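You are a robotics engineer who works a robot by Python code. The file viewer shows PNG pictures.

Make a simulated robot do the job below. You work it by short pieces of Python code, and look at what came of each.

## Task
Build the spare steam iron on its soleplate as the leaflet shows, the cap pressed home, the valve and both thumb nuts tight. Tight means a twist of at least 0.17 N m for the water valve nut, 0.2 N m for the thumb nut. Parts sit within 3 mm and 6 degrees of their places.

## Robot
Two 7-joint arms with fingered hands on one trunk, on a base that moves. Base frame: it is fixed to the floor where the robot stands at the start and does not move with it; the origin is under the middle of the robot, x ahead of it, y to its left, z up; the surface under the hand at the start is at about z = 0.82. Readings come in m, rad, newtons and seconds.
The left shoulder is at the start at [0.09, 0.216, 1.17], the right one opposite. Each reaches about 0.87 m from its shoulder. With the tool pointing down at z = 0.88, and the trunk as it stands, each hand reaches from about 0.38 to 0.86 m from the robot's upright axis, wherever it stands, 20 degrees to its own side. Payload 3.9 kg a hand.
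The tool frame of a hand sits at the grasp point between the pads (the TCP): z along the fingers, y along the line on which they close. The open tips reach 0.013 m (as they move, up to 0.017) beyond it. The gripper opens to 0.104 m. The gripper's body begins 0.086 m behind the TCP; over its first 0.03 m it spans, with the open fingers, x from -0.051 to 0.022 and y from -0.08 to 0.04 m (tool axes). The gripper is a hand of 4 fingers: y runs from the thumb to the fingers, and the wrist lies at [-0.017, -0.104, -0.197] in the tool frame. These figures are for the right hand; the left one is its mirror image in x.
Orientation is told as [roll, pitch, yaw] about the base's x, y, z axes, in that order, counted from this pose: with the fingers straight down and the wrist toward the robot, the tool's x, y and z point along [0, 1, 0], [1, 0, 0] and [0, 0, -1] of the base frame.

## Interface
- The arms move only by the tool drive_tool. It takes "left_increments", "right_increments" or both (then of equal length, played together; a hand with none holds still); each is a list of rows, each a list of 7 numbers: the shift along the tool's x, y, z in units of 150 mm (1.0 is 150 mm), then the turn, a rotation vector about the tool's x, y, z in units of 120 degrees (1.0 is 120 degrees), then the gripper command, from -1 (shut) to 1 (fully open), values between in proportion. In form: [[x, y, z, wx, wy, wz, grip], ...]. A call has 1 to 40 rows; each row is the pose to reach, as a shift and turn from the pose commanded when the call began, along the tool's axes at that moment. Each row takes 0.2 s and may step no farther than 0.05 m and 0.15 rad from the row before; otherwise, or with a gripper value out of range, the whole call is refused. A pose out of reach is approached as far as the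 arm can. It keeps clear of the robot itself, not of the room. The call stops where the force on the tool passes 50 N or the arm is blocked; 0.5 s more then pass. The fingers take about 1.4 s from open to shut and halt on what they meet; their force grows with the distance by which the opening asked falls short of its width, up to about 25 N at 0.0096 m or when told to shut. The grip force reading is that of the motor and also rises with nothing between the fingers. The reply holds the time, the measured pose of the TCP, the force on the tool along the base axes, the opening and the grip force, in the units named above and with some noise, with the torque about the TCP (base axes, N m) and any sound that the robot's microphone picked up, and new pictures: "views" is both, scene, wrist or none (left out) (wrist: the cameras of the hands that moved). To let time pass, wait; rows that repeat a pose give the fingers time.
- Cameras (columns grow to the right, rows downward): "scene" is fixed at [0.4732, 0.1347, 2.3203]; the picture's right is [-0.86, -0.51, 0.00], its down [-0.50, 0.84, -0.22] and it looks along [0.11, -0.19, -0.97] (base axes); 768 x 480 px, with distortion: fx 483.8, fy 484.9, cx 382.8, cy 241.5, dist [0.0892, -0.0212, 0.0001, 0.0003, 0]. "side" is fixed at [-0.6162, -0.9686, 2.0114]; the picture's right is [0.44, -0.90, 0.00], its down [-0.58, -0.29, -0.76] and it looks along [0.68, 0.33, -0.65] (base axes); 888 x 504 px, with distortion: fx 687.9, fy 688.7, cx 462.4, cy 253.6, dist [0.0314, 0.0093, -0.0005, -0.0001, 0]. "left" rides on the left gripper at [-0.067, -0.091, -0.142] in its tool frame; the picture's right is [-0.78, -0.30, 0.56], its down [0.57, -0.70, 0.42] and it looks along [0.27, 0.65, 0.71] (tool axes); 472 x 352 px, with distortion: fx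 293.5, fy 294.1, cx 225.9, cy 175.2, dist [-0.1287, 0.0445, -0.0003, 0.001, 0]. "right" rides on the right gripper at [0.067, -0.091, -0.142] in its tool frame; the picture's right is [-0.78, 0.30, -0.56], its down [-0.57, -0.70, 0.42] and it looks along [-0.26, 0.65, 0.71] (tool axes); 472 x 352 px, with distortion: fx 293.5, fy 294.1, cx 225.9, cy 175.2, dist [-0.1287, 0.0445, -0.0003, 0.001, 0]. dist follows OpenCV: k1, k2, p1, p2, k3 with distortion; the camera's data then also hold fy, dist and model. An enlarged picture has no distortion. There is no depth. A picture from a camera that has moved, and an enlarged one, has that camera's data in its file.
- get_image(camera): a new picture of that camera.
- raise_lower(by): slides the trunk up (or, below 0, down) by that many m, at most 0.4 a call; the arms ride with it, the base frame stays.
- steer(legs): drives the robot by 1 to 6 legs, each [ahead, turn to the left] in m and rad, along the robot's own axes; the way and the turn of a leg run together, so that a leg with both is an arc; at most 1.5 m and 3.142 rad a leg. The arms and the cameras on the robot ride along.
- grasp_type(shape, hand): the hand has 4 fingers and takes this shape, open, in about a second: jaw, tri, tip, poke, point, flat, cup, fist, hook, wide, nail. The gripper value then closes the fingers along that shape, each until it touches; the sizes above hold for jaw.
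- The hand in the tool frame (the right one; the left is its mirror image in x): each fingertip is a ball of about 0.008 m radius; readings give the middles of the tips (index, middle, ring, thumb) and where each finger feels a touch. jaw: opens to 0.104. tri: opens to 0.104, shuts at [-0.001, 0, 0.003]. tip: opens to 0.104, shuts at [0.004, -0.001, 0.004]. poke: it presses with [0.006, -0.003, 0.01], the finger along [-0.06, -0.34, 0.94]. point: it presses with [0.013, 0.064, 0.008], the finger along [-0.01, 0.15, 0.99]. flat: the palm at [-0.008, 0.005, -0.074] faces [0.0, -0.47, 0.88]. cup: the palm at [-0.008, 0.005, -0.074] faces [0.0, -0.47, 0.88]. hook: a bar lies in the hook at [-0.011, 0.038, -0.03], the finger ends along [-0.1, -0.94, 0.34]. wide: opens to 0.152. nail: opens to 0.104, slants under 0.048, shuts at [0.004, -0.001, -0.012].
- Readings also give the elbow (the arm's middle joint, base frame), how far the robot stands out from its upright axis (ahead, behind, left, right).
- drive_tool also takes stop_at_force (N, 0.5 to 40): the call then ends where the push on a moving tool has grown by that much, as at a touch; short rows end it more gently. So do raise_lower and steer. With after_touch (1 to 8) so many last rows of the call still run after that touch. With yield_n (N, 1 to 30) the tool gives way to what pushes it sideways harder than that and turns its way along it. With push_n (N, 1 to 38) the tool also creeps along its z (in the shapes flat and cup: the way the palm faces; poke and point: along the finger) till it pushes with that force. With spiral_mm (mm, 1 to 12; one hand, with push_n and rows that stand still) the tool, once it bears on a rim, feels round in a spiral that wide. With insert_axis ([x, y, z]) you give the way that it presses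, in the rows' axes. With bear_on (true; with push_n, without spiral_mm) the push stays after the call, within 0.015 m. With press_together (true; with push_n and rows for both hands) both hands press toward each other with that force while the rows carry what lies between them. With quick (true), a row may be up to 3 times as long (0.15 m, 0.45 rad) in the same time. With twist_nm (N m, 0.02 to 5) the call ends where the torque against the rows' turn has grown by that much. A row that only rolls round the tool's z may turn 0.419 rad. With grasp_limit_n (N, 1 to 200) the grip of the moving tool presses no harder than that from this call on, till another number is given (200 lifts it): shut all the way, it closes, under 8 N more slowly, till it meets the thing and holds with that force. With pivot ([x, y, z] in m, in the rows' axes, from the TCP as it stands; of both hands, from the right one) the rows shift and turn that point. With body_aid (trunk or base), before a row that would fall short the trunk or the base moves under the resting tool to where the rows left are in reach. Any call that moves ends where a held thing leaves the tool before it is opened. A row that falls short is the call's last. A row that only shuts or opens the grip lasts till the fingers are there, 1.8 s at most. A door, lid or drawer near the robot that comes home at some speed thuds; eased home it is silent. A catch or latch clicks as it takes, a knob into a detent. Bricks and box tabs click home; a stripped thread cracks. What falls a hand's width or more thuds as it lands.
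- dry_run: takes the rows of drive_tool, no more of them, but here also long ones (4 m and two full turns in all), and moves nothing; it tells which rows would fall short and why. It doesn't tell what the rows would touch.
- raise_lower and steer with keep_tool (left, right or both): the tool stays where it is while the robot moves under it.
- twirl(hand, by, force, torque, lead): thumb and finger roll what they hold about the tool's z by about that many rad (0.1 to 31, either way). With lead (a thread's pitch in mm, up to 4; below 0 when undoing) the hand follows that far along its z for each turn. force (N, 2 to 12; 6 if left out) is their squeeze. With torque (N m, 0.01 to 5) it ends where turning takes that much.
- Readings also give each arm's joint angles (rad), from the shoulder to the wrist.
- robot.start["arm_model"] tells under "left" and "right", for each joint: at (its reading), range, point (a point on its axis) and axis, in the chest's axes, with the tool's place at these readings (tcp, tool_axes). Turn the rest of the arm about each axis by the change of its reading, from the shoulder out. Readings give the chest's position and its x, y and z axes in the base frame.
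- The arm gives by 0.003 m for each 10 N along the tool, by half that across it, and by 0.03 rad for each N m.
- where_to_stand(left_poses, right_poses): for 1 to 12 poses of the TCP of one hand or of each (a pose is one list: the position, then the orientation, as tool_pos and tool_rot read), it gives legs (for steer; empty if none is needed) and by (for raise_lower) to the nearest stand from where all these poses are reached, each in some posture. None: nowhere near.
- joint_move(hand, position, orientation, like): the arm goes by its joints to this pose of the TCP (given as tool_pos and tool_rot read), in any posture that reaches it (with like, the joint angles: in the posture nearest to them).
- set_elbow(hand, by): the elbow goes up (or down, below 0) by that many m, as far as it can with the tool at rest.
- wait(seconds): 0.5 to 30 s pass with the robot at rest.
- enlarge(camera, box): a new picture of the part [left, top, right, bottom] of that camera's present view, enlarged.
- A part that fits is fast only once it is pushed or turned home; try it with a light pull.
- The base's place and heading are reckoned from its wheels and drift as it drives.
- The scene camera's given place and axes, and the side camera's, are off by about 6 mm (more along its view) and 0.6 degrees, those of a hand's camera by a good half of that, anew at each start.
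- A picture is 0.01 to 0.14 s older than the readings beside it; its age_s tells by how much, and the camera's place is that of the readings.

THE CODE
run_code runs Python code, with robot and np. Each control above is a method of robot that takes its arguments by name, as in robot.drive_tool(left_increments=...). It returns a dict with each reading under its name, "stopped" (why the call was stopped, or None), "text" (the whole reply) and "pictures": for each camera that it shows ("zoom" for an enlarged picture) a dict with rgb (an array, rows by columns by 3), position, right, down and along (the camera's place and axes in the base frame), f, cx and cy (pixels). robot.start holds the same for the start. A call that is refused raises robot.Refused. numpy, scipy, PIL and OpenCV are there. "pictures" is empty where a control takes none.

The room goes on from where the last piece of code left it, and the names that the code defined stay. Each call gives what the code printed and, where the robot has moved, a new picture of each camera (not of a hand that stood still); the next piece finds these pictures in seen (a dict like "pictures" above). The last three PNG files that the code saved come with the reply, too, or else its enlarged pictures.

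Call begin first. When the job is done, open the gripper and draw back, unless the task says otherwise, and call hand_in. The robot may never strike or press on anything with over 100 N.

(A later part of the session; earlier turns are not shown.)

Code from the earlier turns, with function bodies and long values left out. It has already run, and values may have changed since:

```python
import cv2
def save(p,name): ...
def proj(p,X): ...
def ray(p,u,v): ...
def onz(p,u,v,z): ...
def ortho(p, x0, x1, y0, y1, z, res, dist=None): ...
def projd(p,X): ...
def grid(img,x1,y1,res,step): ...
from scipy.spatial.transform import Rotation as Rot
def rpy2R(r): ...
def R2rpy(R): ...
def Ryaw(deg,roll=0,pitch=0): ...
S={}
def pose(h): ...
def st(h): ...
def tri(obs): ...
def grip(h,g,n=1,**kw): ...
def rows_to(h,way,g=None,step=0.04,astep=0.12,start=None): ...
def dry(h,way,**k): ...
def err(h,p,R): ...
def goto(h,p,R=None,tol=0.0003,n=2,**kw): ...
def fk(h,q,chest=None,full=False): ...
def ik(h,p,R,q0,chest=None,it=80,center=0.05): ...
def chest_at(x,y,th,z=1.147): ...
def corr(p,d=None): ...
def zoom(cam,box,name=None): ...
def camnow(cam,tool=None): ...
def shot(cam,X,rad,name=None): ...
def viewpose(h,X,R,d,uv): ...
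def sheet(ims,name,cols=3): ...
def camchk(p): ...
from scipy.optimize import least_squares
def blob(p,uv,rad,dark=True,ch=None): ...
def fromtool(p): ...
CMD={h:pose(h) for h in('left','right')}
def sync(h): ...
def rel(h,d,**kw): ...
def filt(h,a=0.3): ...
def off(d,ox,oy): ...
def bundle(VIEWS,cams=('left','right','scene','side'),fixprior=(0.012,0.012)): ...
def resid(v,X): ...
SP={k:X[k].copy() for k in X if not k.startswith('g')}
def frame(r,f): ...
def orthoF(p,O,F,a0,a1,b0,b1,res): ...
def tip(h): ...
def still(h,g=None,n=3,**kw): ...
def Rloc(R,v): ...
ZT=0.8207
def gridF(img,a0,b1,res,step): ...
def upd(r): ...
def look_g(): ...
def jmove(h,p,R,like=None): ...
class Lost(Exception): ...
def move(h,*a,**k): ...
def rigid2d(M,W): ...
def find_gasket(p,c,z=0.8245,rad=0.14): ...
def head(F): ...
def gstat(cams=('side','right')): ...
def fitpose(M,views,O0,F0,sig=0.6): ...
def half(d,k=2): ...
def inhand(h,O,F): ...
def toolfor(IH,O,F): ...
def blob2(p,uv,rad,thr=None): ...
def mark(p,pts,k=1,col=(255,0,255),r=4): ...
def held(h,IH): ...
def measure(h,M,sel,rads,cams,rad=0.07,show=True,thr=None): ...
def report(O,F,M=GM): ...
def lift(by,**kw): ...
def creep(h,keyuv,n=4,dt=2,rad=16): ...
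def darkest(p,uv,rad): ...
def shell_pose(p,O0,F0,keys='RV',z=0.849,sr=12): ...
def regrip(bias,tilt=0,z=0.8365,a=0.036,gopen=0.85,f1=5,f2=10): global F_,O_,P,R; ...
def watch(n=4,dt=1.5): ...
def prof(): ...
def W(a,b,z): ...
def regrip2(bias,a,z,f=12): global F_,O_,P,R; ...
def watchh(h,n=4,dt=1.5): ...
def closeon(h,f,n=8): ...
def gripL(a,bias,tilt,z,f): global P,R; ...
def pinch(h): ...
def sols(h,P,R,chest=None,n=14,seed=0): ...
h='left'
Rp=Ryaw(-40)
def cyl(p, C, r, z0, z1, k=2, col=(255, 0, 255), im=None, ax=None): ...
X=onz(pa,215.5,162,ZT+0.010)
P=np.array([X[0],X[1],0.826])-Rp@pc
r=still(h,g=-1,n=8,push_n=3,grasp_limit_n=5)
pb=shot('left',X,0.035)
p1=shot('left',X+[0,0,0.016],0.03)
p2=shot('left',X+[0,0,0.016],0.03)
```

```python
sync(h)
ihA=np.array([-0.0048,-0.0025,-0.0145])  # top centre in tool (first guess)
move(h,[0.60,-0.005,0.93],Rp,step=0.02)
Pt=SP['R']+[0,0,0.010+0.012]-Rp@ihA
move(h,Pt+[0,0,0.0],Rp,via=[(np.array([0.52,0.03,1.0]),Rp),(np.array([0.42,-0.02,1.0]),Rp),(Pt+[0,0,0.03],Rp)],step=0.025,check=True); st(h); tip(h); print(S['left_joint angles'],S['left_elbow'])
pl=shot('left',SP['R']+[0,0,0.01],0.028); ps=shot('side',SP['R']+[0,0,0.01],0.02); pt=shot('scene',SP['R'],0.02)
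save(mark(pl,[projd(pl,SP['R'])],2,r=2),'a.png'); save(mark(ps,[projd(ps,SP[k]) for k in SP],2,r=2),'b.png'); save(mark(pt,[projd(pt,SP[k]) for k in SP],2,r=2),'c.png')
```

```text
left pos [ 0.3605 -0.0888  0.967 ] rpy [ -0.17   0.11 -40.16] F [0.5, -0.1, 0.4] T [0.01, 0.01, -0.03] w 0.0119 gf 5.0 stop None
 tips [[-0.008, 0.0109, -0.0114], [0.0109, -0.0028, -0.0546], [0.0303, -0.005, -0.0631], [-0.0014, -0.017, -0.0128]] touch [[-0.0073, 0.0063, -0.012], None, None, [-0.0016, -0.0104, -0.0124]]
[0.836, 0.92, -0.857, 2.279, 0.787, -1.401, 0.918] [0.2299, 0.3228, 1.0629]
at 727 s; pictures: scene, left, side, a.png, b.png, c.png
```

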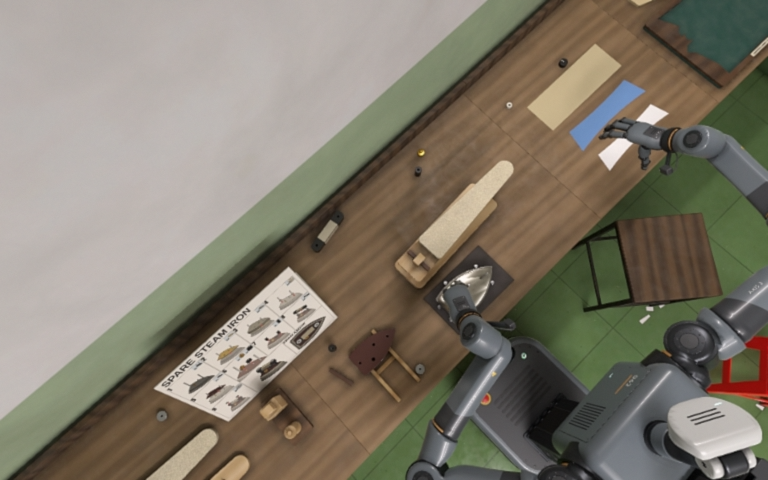

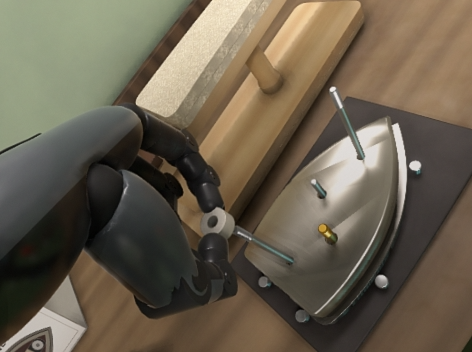

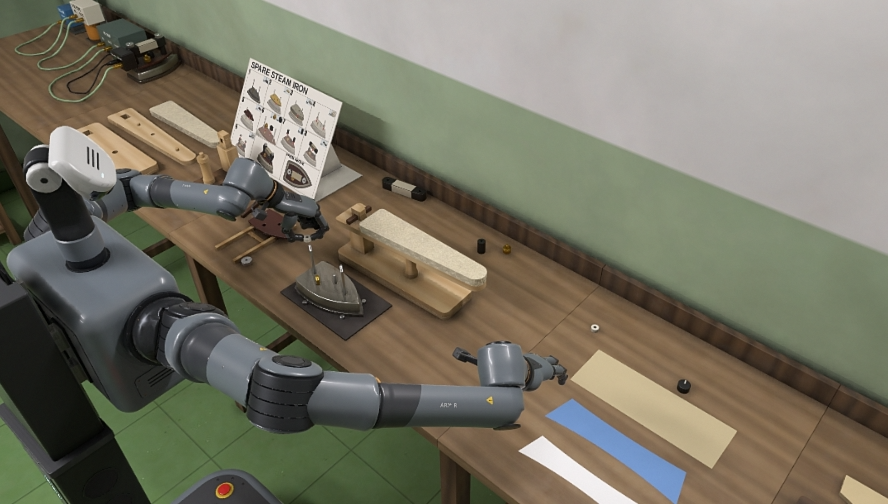

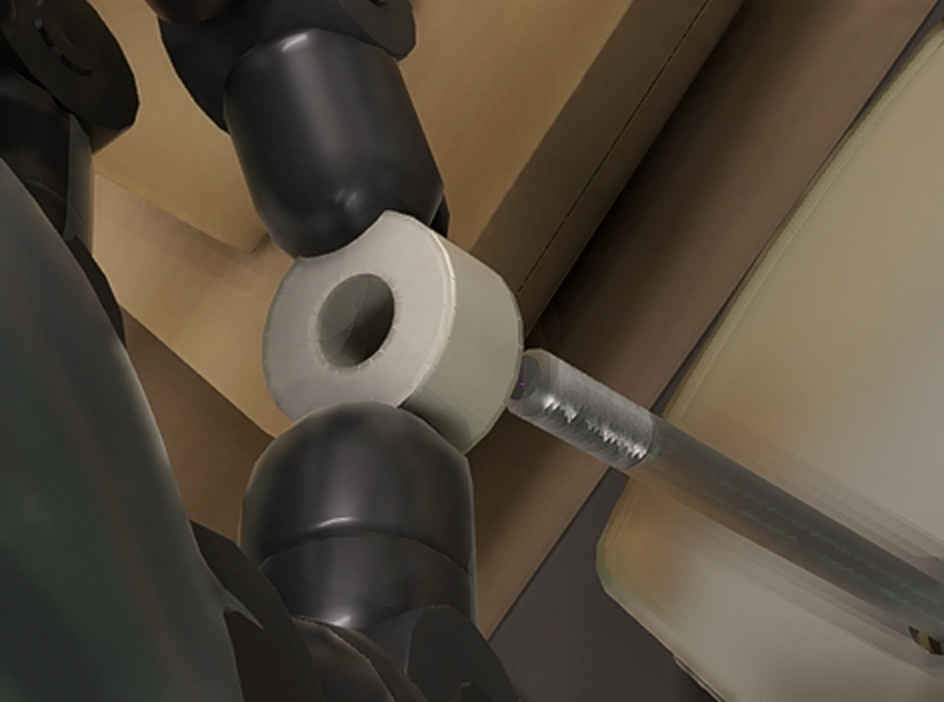

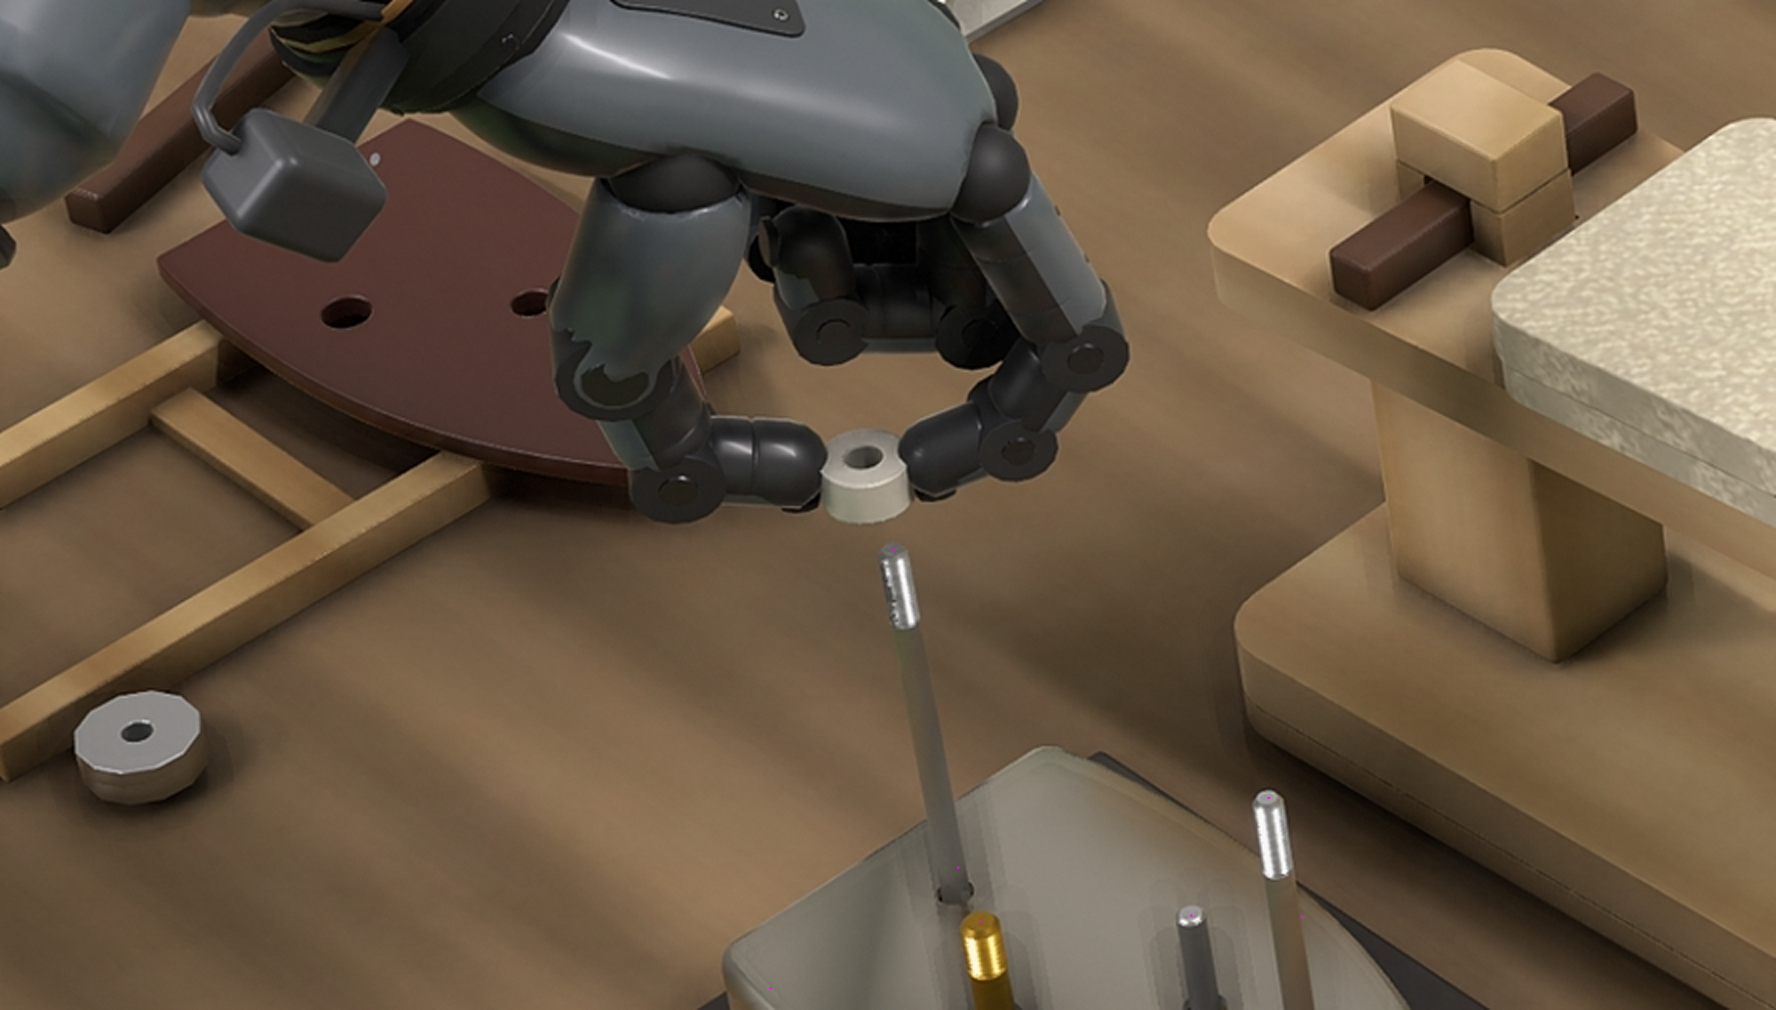

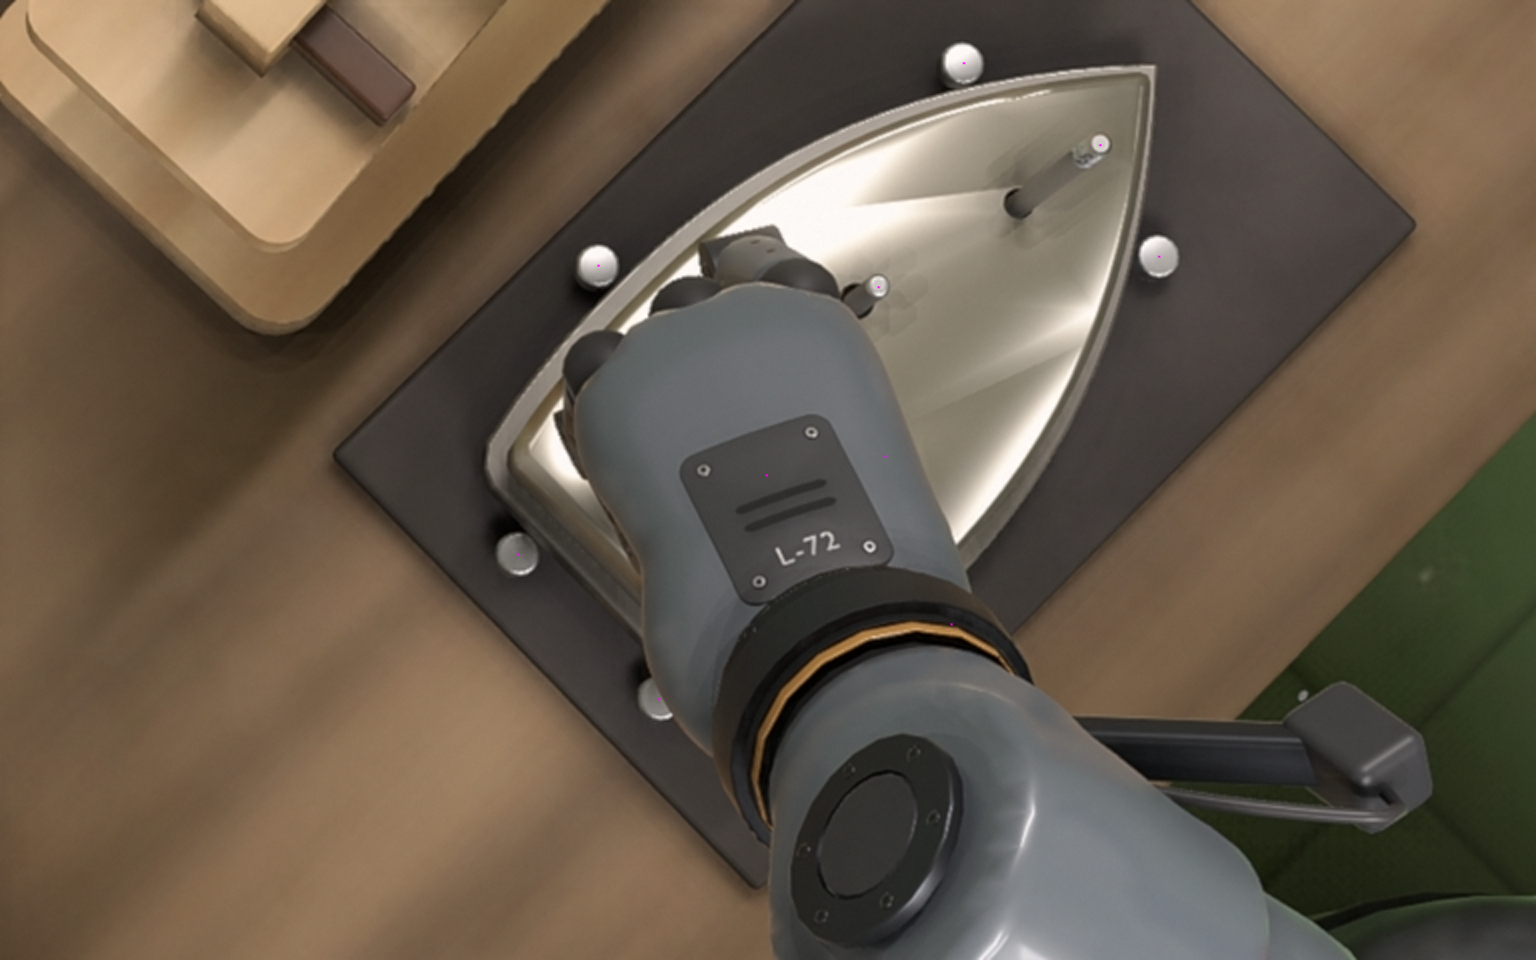

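```python
from scipy.ndimage import map_coordinates, gaussian_filter
def basis(ax):
    ax=ax/np.linalg.norm(ax);e1=np.cross([0,1,0],ax);e1/=np.linalg.norm(e1);return e1,np.cross(ax,e1),ax
def cylpts(p,C,ax,M,n=48):
    # M: list of (kind,r,d0[,d1]); d measured down from top centre C along axis. kinds: 'full','near'(camera-side half),'sil'
    e1,e2,ax=basis(ax);v=p['position']-C;ph=np.arctan2(v@e2,v@e1);P=[];Q=[]
    for m in M:
        if m[0] in('full','near','far'):
            t={'full':np.linspace(0,2*np.pi,n+1)[:-1],'near':np.linspace(-1.35,1.35,n//2),'far':np.pi+np.linspace(-1.35,1.35,n//2)}[m[0]]+ph
            d=np.outer(np.cos(t),e1)+np.outer(np.sin(t),e2);T=np.outer(-np.sin(t),e1)+np.outer(np.cos(t),e2)
            P.append(C-ax*m[2]+m[1]*d);Q.append(T)
        else:
            k=max(3,int(abs(m[3]-m[2])/0.0015));k=min(k,20)
            for s in(-1,1):
                t=ph+s*np.pi/2;d=np.cos(t)*e1+np.sin(t)*e2
                P.append(C+m[1]*d-np.outer(np.linspace(m[2],m[3],k),ax));Q.append(np.tile(ax,(k,1)))
    return np.vstack(P),np.vstack(Q)
def fitcyl(views,C,ax,M,srch=(5,3,2),axsig=0.2,thr=3,verbose=True):
    C=np.array(C,float);ax=np.array(ax,float);ax0=ax.copy()
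    G=[gaussian_filter(p['rgb'].astype(float),(0.7,0.7,0)) for p in views]
    for sr in srch:
        obs=[]
        for p,g in zip(views,G):
            P,T=cylpts(p,C,ax,M);uv=projd(p,P);t=projd(p,P+1e-4*T)-uv;t/=np.linalg.norm(t,axis=1)[:,None];nn=np.c_[-t[:,1],t[:,0]]
            sc=p['f']/np.linalg.norm(C-p['position'])/1000 # px per mm
            R=max(1.5,sr*min(sc/3,2));s=np.arange(-R-1,R+1.01,0.25)
            pts=uv[:,None]+s[None,:,None]*nn[:,None]
            val=np.stack([map_coordinates(g[...,c],[pts[...,1],pts[...,0]],order=1,mode='nearest') for c in range(3)],-1)
            gr=np.linalg.norm(val[:,4:]-val[:,:-4],axis=-1)/1.73;ss=s[2:-2]
            i=(gr*np.exp(-0.5*(ss/(1.2*R))**2)).argmax(1);ok=(gr[np.arange(len(i)),i]>thr)&(i>0)&(i<len(ss)-1)
            obs.append((uv+ss[i][:,None]*nn,nn,ok))
        e1,e2,_=basis(ax)
        def res(x):
            a=ax+x[3]*e1+x[4]*e2;o=[]
            for p,(q,nn,ok) in zip(views,obs):
                P,_=cylpts(p,C+x[:3],a,M);o.append((((projd(p,P)-q)*nn).sum(1))[ok])
            return np.concatenate(o+[(a/np.linalg.norm(a)-ax0)/axsig*0.5,x[:3]/0.02])
        s_=least_squares(res,np.zeros(5),x_scale=[.001]*3+[.05]*2,loss='cauchy',f_scale=0.6)
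        C=C+s_.x[:3];ax=ax+s_.x[3]*e1+s_.x[4]*e2;ax/=np.linalg.norm(ax)
    if verbose: print('fit C',C.round(4),'tilt xy deg',np.degrees(ax[:2]).round(1),'med res px %.2f'%np.median(np.abs(s_.fun)))
    return C,ax
def ovl(p,items,k=2,crop=None):
    im=cv2.resize(p['rgb'],None,fx=k,fy=k,interpolation=cv2.INTER_CUBIC)
    for j,(C,ax,M) in enumerate(items):
        for u,v in projd(p,cylpts(p,np.array(C),np.array(ax,float),M,24)[0]):
            cv2.circle(im,(int(round(((u+.5)*k-.5)*16)),int(round(((v+.5)*k-.5)*16))),18,[(255,0,255),(0,255,0),(0,255,255)][j%3],-1,cv2.LINE_AA,4)
    if crop:
        u,v=((projd(p,np.mean([i[0] for i in items],0))+.5)*k).astype(int);w,hh=crop
        u=np.clip(u,w//2,im.shape[1]-w//2);v=np.clip(v,hh//2,im.shape[0]-hh//2)
        im=im[v-hh//2:v+hh//2,u-w//2:u+w//2]
    return im
def duo(pl,ps,items,name='a.png'):
    sheet([ovl(pl,items,2,(900,700)),ovl(ps,items,5,(900,700))],name,2)
UP=np.array([0,0,1.])
MSP=[('full',0.0089,0.0002),('full',0.0037,0),('near',0.0089,0.0098),('sil',0.009,0.002,0.008)]
MST=[('full',0.002,0),('sil',0.003,0.003,0.013)]
C0,res=tri([(pl,(356/2,321/2)),(ps,(863/2,457/2))]);print(C0,res)
C,ax=fitcyl([pl,ps],C0,UP,MSP)
Cs,axs=fitcyl([pl,ps],SP['R'],UP,MST,srch=(2,2),axsig=0.001)
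duo(pl,ps,[(C,ax,MSP),(Cs,axs,MST)])
print('bottom-stud',(C-ax*0.01-Cs)*1000,(Cs-SP['R'])*1000)
```

```text
[ 0.3537 -0.0921  0.982 ] [0.0001 0.0001]
fit C [ 0.3538 -0.0922  0.9823] tilt xy deg [ 0.5 -1.8] med res px 0.52
fit C [ 0.3539 -0.0946  0.9586] tilt xy deg [-0. -0.] med res px 0.77
bottom-stud [-0.1738  2.6887 13.7008] [-0.9108 -0.3434  0.3686]
at 727 s; pictures: a.png
```

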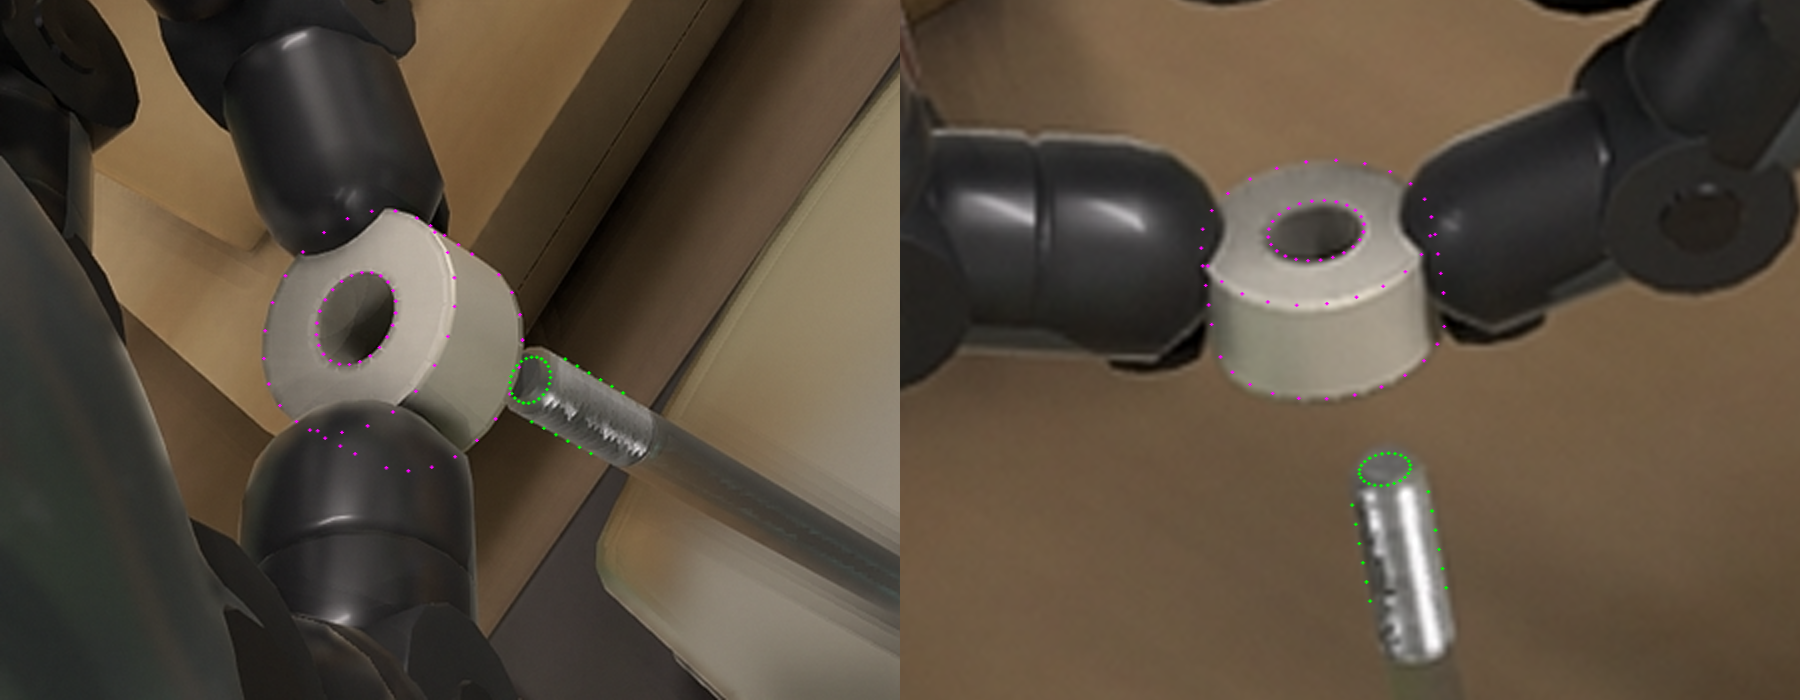

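```python
def align(h,C,ax,L,Cs,gap,level=True,**kw):
    p,R=CMD[h];B=C-ax*L
    D=Rot.from_rotvec(np.cross(ax,UP)).as_matrix() if level else np.eye(3)
    pn=Cs+[0,0,gap]+D@(p-B)
    move(h,pn,D@R,step=0.01,**kw)
    return Cs+[0,0,gap+L] if level else Cs+[0,0,gap]+ax*L
def look2(h,X,rad=0.028): return shot(h,X,rad),shot('side',X,0.02)
Cn=align(h,C,ax,0.01,Cs,0.007,hold=2); st(h)
pl,ps=look2(h,Cs+[0,0,0.005])
C,ax=fitcyl([pl,ps],Cn,UP,MSP)
MST2=[('sil',0.00285,0.003,0.014),('near',0.00285,0.0165)]
Cs2,axs=fitcyl([pl,ps],Cs,UP,MST2,srch=(3,2),axsig=0.001)
duo(pl,ps,[(C,ax,MSP),(Cs2,axs,MST2)])
print('bottom-stud',(C-ax*0.01-Cs2)*1000,(Cs2-SP['R'])*1000)
```

```text
off by [2.405  2.9384 1.7056]
left pos [ 0.3624 -0.0921  0.9608] rpy [ -1.2   -1.38 -40.28] F [0.3, 0.2, 0.5] T [0.03, 0.0, 0.02] w 0.0119 gf 5.1 stop None
fit C [ 0.3546 -0.0941  0.9752] tilt xy deg [-0.8 -0.5] med res px 0.42
fit C [ 0.3538 -0.0937  0.9579] tilt xy deg [-0.  0.] med res px 0.59
bottom-stud [ 0.9239 -0.3545  7.3509] [-0.9735  0.5468 -0.3694]
at 727 s; pictures: scene, left, side, a.png
```

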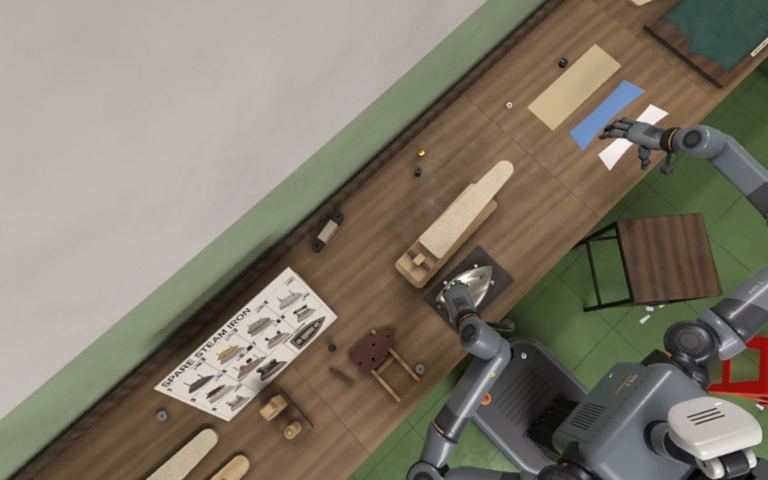

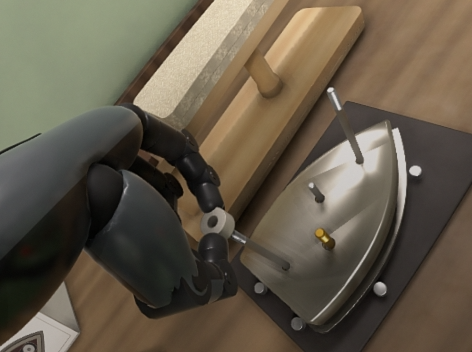

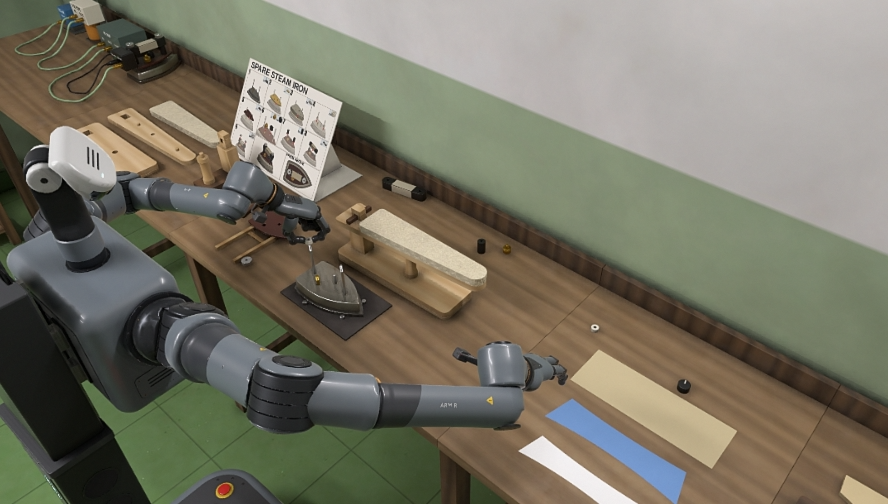

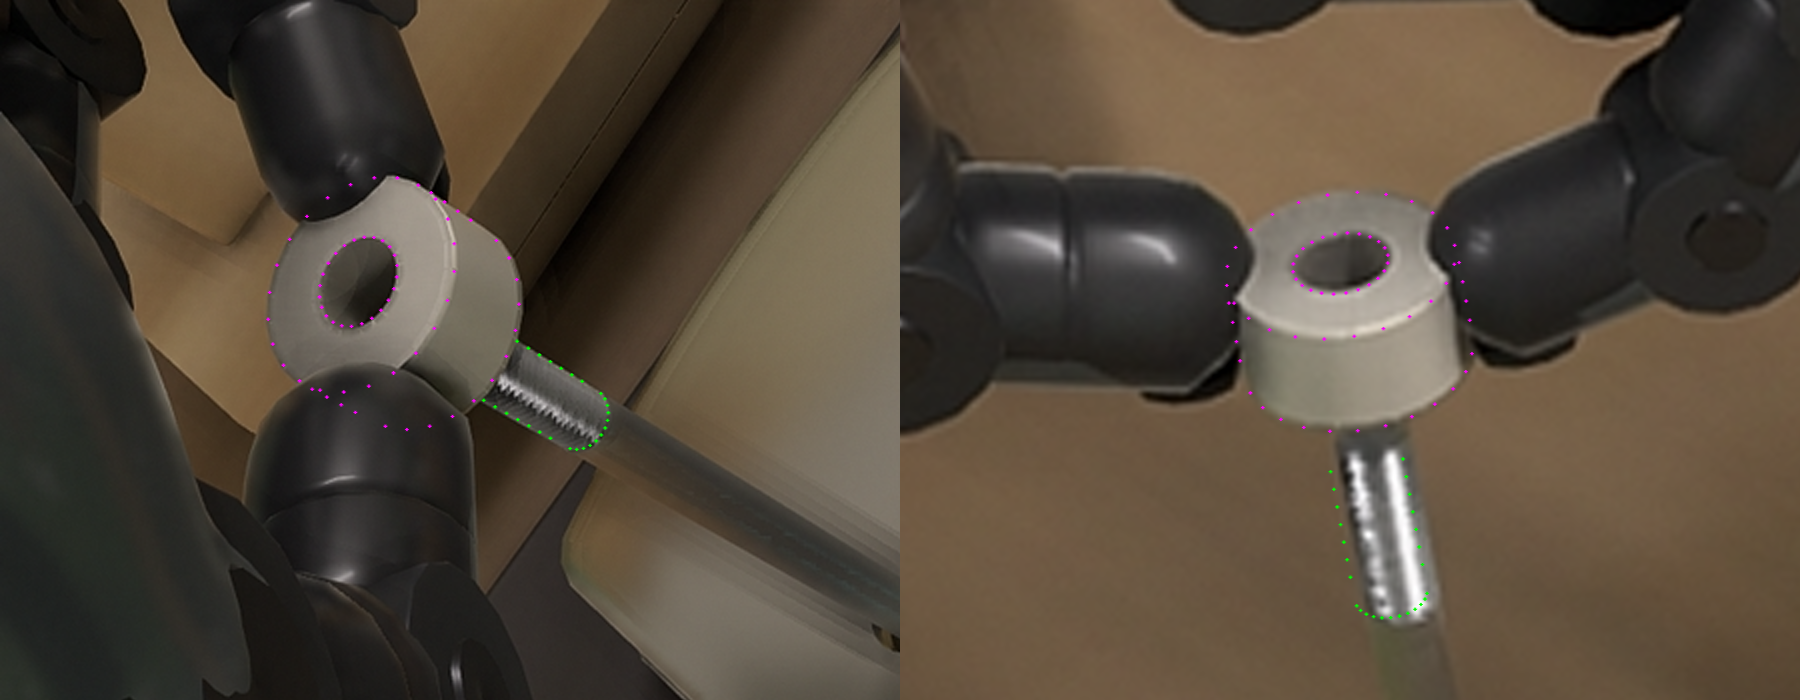

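```python
def regcam(pl,C,M=MST2,srch=(5,3,2)):
    Cf,_=fitcyl([pl],C,UP,M,srch=srch,axsig=0.001,verbose=False)
    d=C-Cf;v=C-pl['position'];v/=np.linalg.norm(v);d-=v*(d@v)
    q=dict(pl);q['position']=pl['position']+d;print('cam shift',(d*1000).round(2));return q
pl2=regcam(pl,SP['R']);C,ax=fitcyl([pl2,ps],C,ax,MSP);e=C-ax*0.01-SP['R'];print(e*1000)
filt(h,0.9)
rel(h,[-e[0],-e[1],-0.003],step=0.01,hold=1)
r=rel(h,[0,0,-0.020],step=0.003,stop_at_force=2); st(h); tip(h)
pl,ps=look2(h,SP['R']); duo(pl,ps,[(SP['R'],UP,MST)])
```

```text
cam shift [ 0.19 -0.48  0.2 ]
fit C [ 0.3544 -0.0945  0.9757] tilt xy deg [-0.7 -0.2] med res px 0.39
[-0.2282 -0.2816  7.5015]
left pos [ 0.3625 -0.0933  0.9373] rpy [ -1.09  -1.38 -40.16] F [0.1, 0.1, -0.6] T [0.04, 0.0, -0.01] w 0.012 gf 5.3 stop None
 tips [[-0.008, 0.0109, -0.0114], [0.0109, -0.0028, -0.0546], [0.0303, -0.005, -0.0631], [0.0004, -0.0176, -0.0129]] touch [[-0.0068, 0.0053, -0.0102], None, None, [-0.0002, -0.0101, -0.0127]]
at 730 s; pictures: scene, left, side, a.png
```

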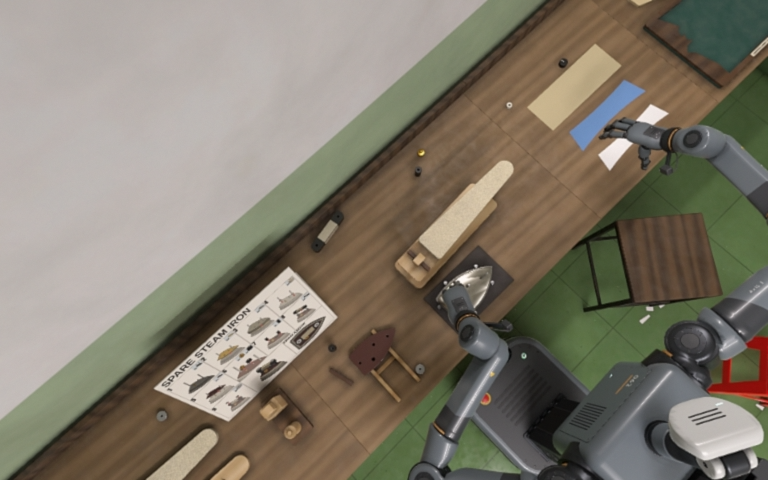

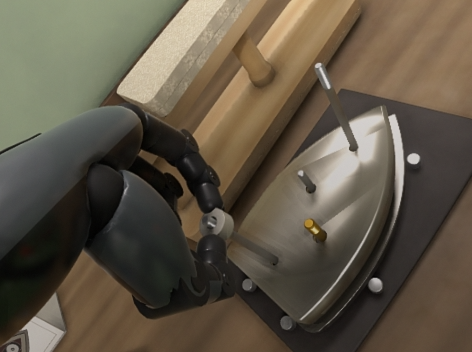

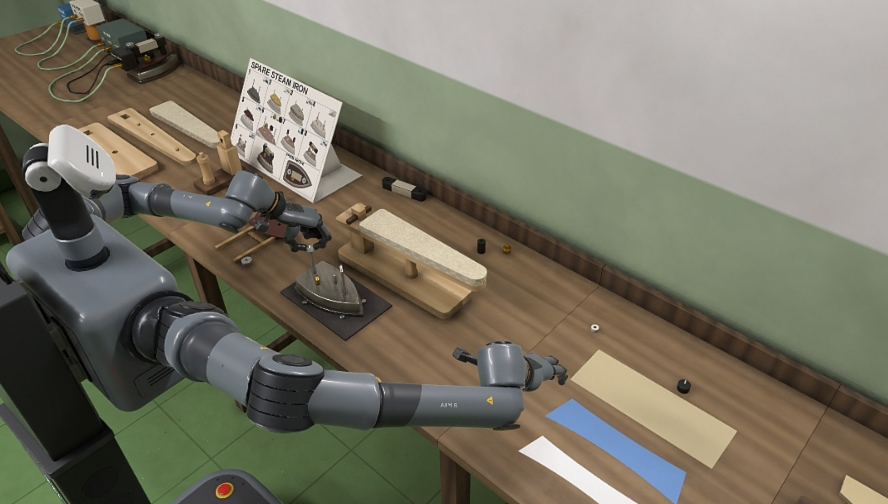

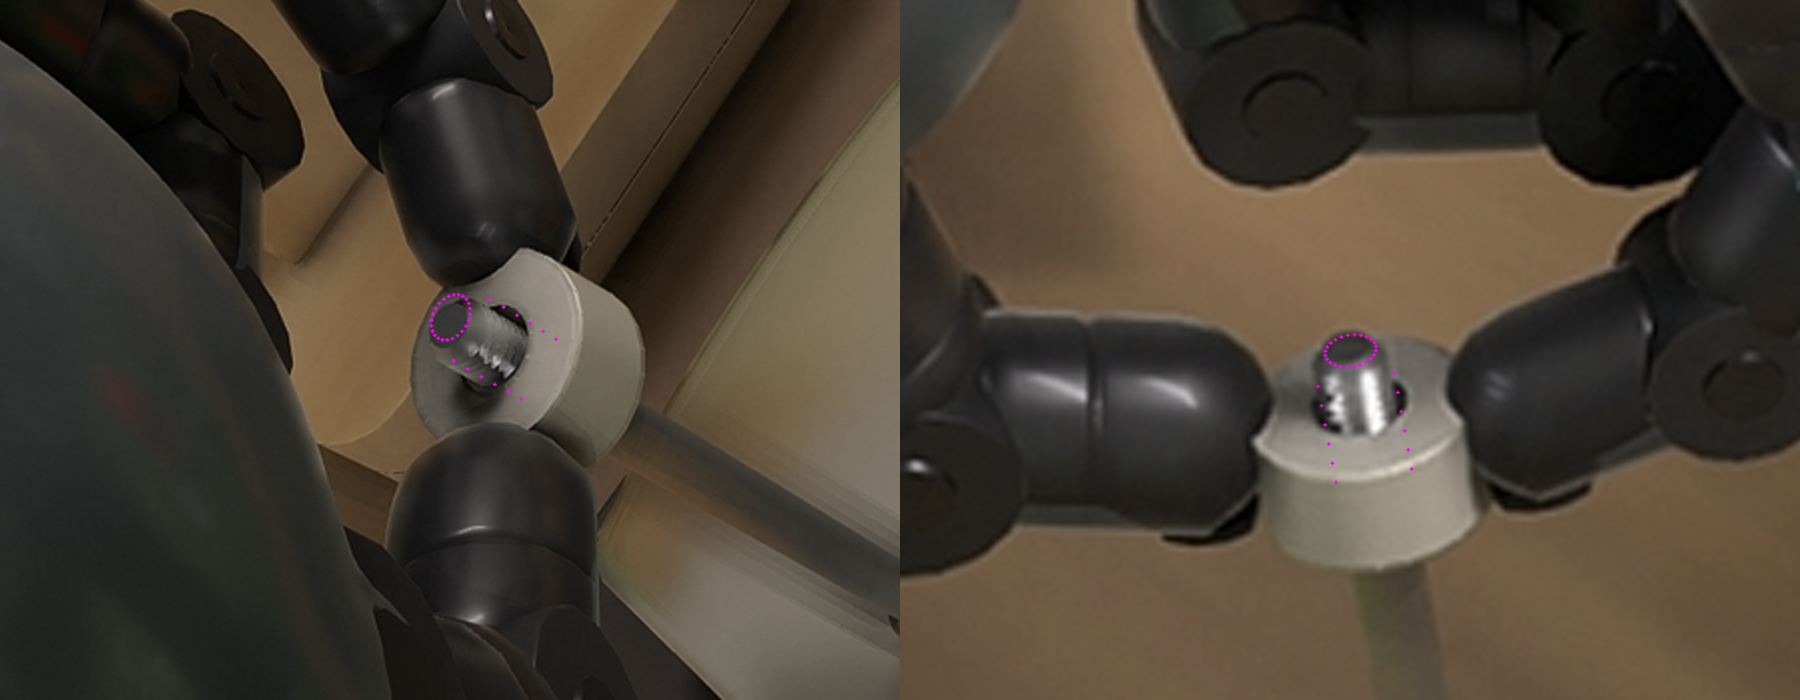

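```python
r=rel(h,[0,0,-0.046],step=0.004,stop_at_force=2.5); st(h); tip(h)
pl,ps=look2(h,SP['R']-[0,0,0.05],0.04); duo(pl,ps,[(SP['R']-[0,0,0.04],UP,MST)])
```

```text
STOPPED stopped in row 3 (left hand): the force on the tool changed by as much as was asked; the commanded pose now lies on the row's line, as far along as the tool got
left pos [ 0.3616 -0.0932  0.9354] rpy [ -1.2   -1.38 -40.28] F [-0.1, 0.1, 0.7] T [-0.01, 0.0, -0.02] w 0.0119 gf 4.9 stop stopped in row 3 (left hand): the force on the tool changed by as much as was asked; the commanded pose now lies on the row's line, as far along as the tool got
 tips [[-0.008, 0.0109, -0.0114], [0.0109, -0.0028, -0.0546], [0.0303, -0.005, -0.0631], [0.0004, -0.0176, -0.0129]] touch [[-0.0072, 0.0055, -0.0123], None, None, [-0.0005, -0.011, -0.0126]]
at 731 s; pictures: scene, side, a.png
```

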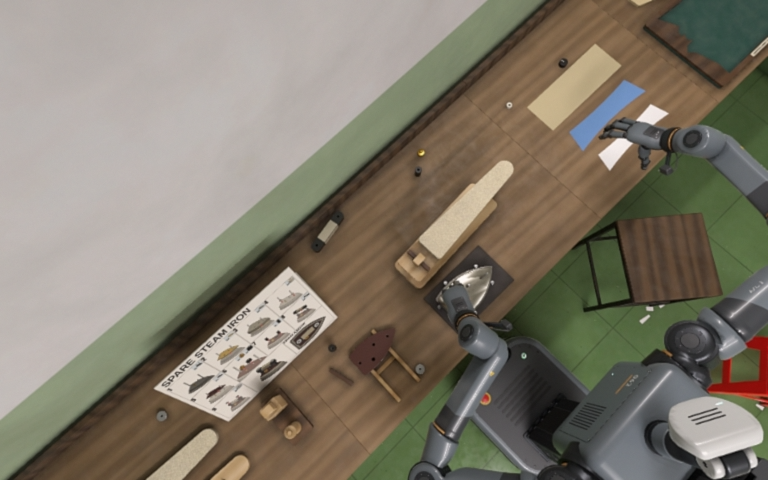

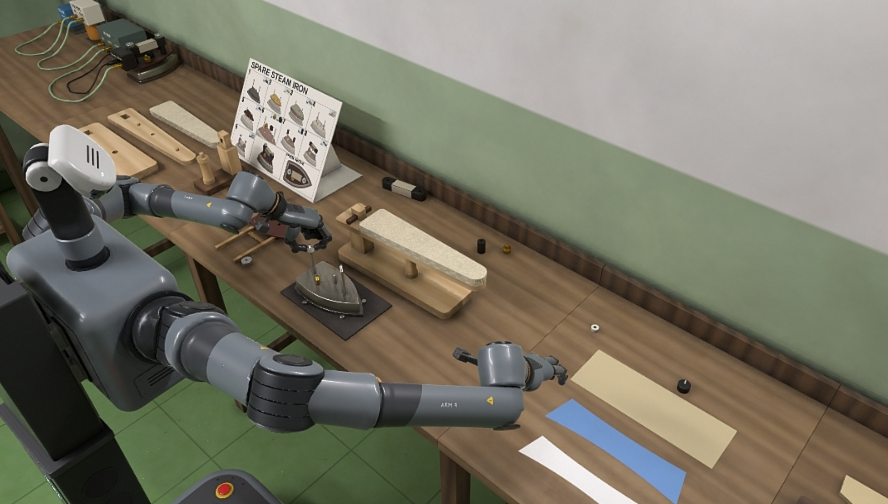

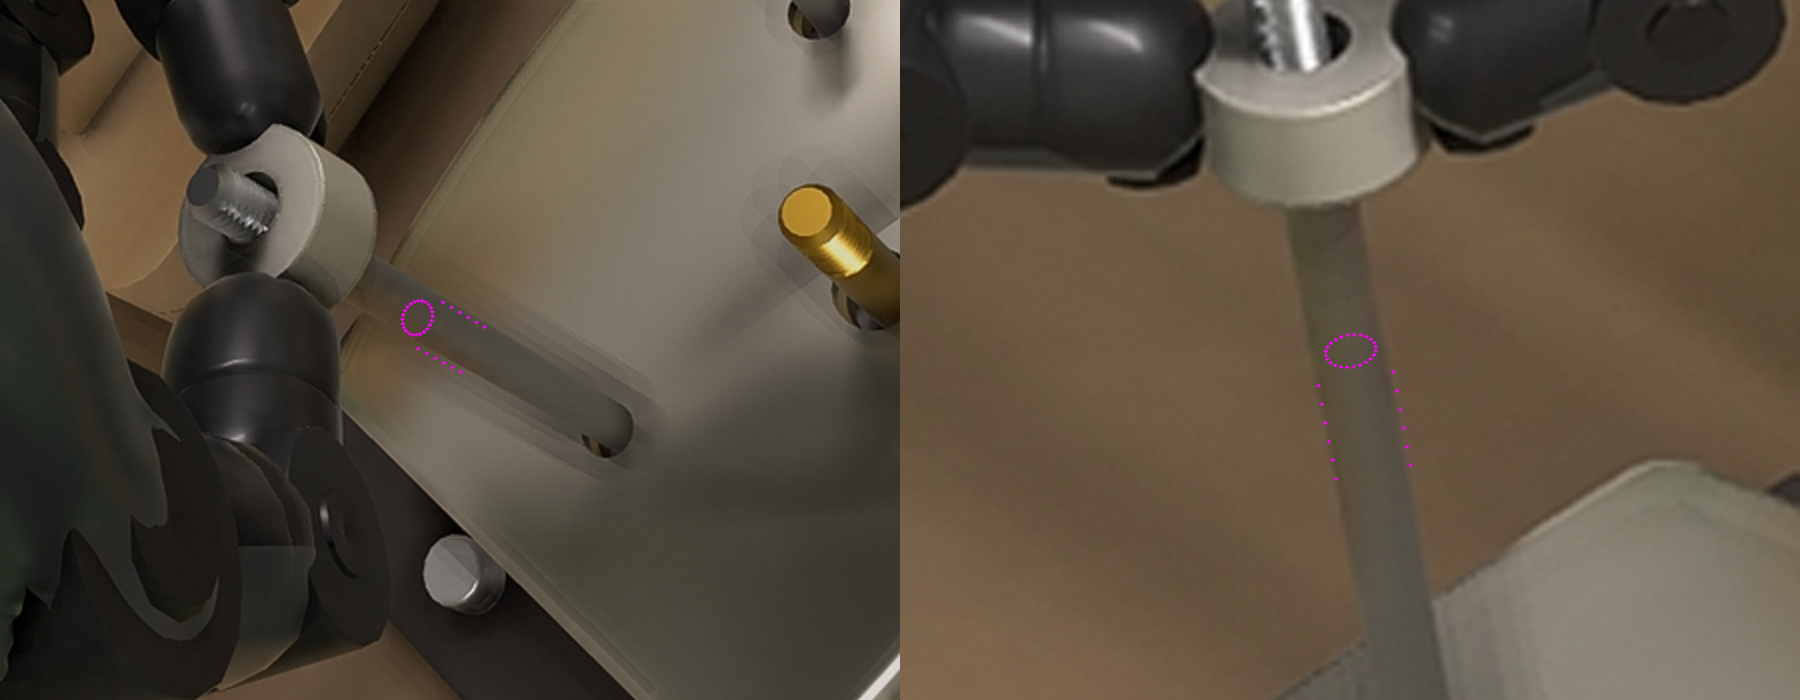

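```python
pl,ps=look2(h,SP['R']-[0,0,0.01])
pl2=regcam(pl,SP['R'],[('full',0.002,0),('sil',0.00285,0.002,0.006),('sil',0.003,0.03,0.04)],srch=(3,2))
C,ax=fitcyl([pl2,ps],SP['R']+[0.0003,-0.0003,-0.008],UP,[MSP[0],MSP[2],MSP[3]]);e=C-ax*0.01-SP['R'];print(e*1000)
duo(pl2,ps,[(C,ax,MSP),(SP['R'],UP,MST)])
```

```text
cam shift [-0.6   0.66 -0.64]
fit C [ 0.3543 -0.0948  0.9515] tilt xy deg [ 0.5 -1.6] med res px 0.67
[ -0.5792  -0.3338 -16.7109]
at 731 s; pictures: a.png
```

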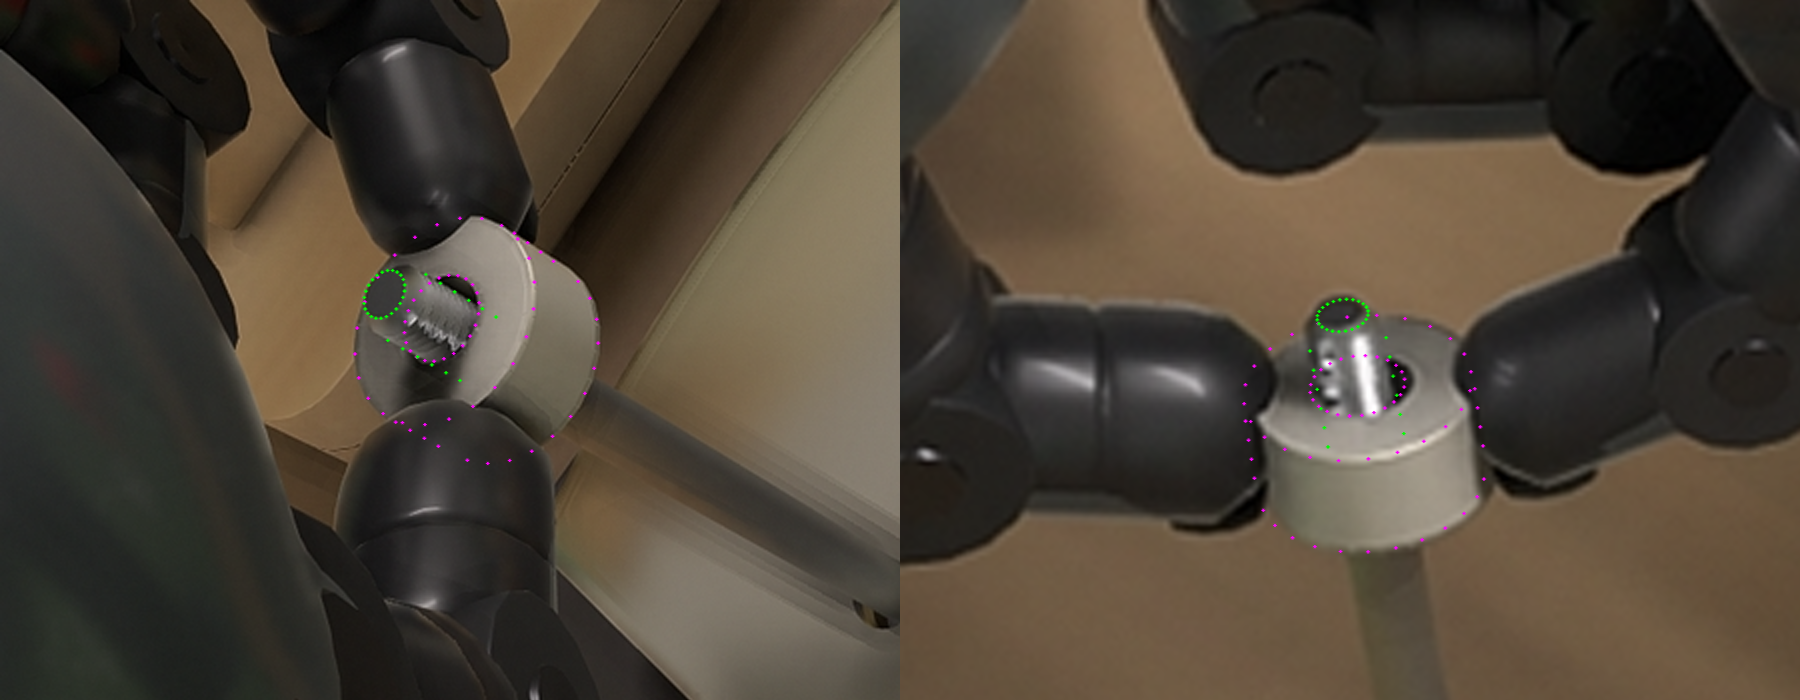

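```python
rel(h,[-0.0003,0.0007,0.0015],hold=1)
r=rel(h,[0,0,0.892-CMD[h][0][2]],step=0.004,stop_at_force=3); st(h); tip(h)
pl,ps=look2(h,SP['R']-[0,0,0.04],0.04); duo(pl,ps,[(SP['R']-[0,0,0.04],UP,MST)])
```

```text
left pos [ 0.3614 -0.0921  0.8905] rpy [ -1.09  -1.38 -40.16] F [-0.4, 0.4, 0.6] T [0.01, 0.0, 0.03] w 0.0111 gf 4.5 stop None
 tips [[-0.008, 0.0109, -0.0114], [0.0109, -0.0028, -0.0546], [0.0303, -0.005, -0.0631], [-0.0002, -0.0165, -0.0126]] touch [[-0.0069, 0.0055, -0.0121], None, None, [-0.0004, -0.0101, -0.0131]]
at 734 s; pictures: scene, left, side, a.png
```

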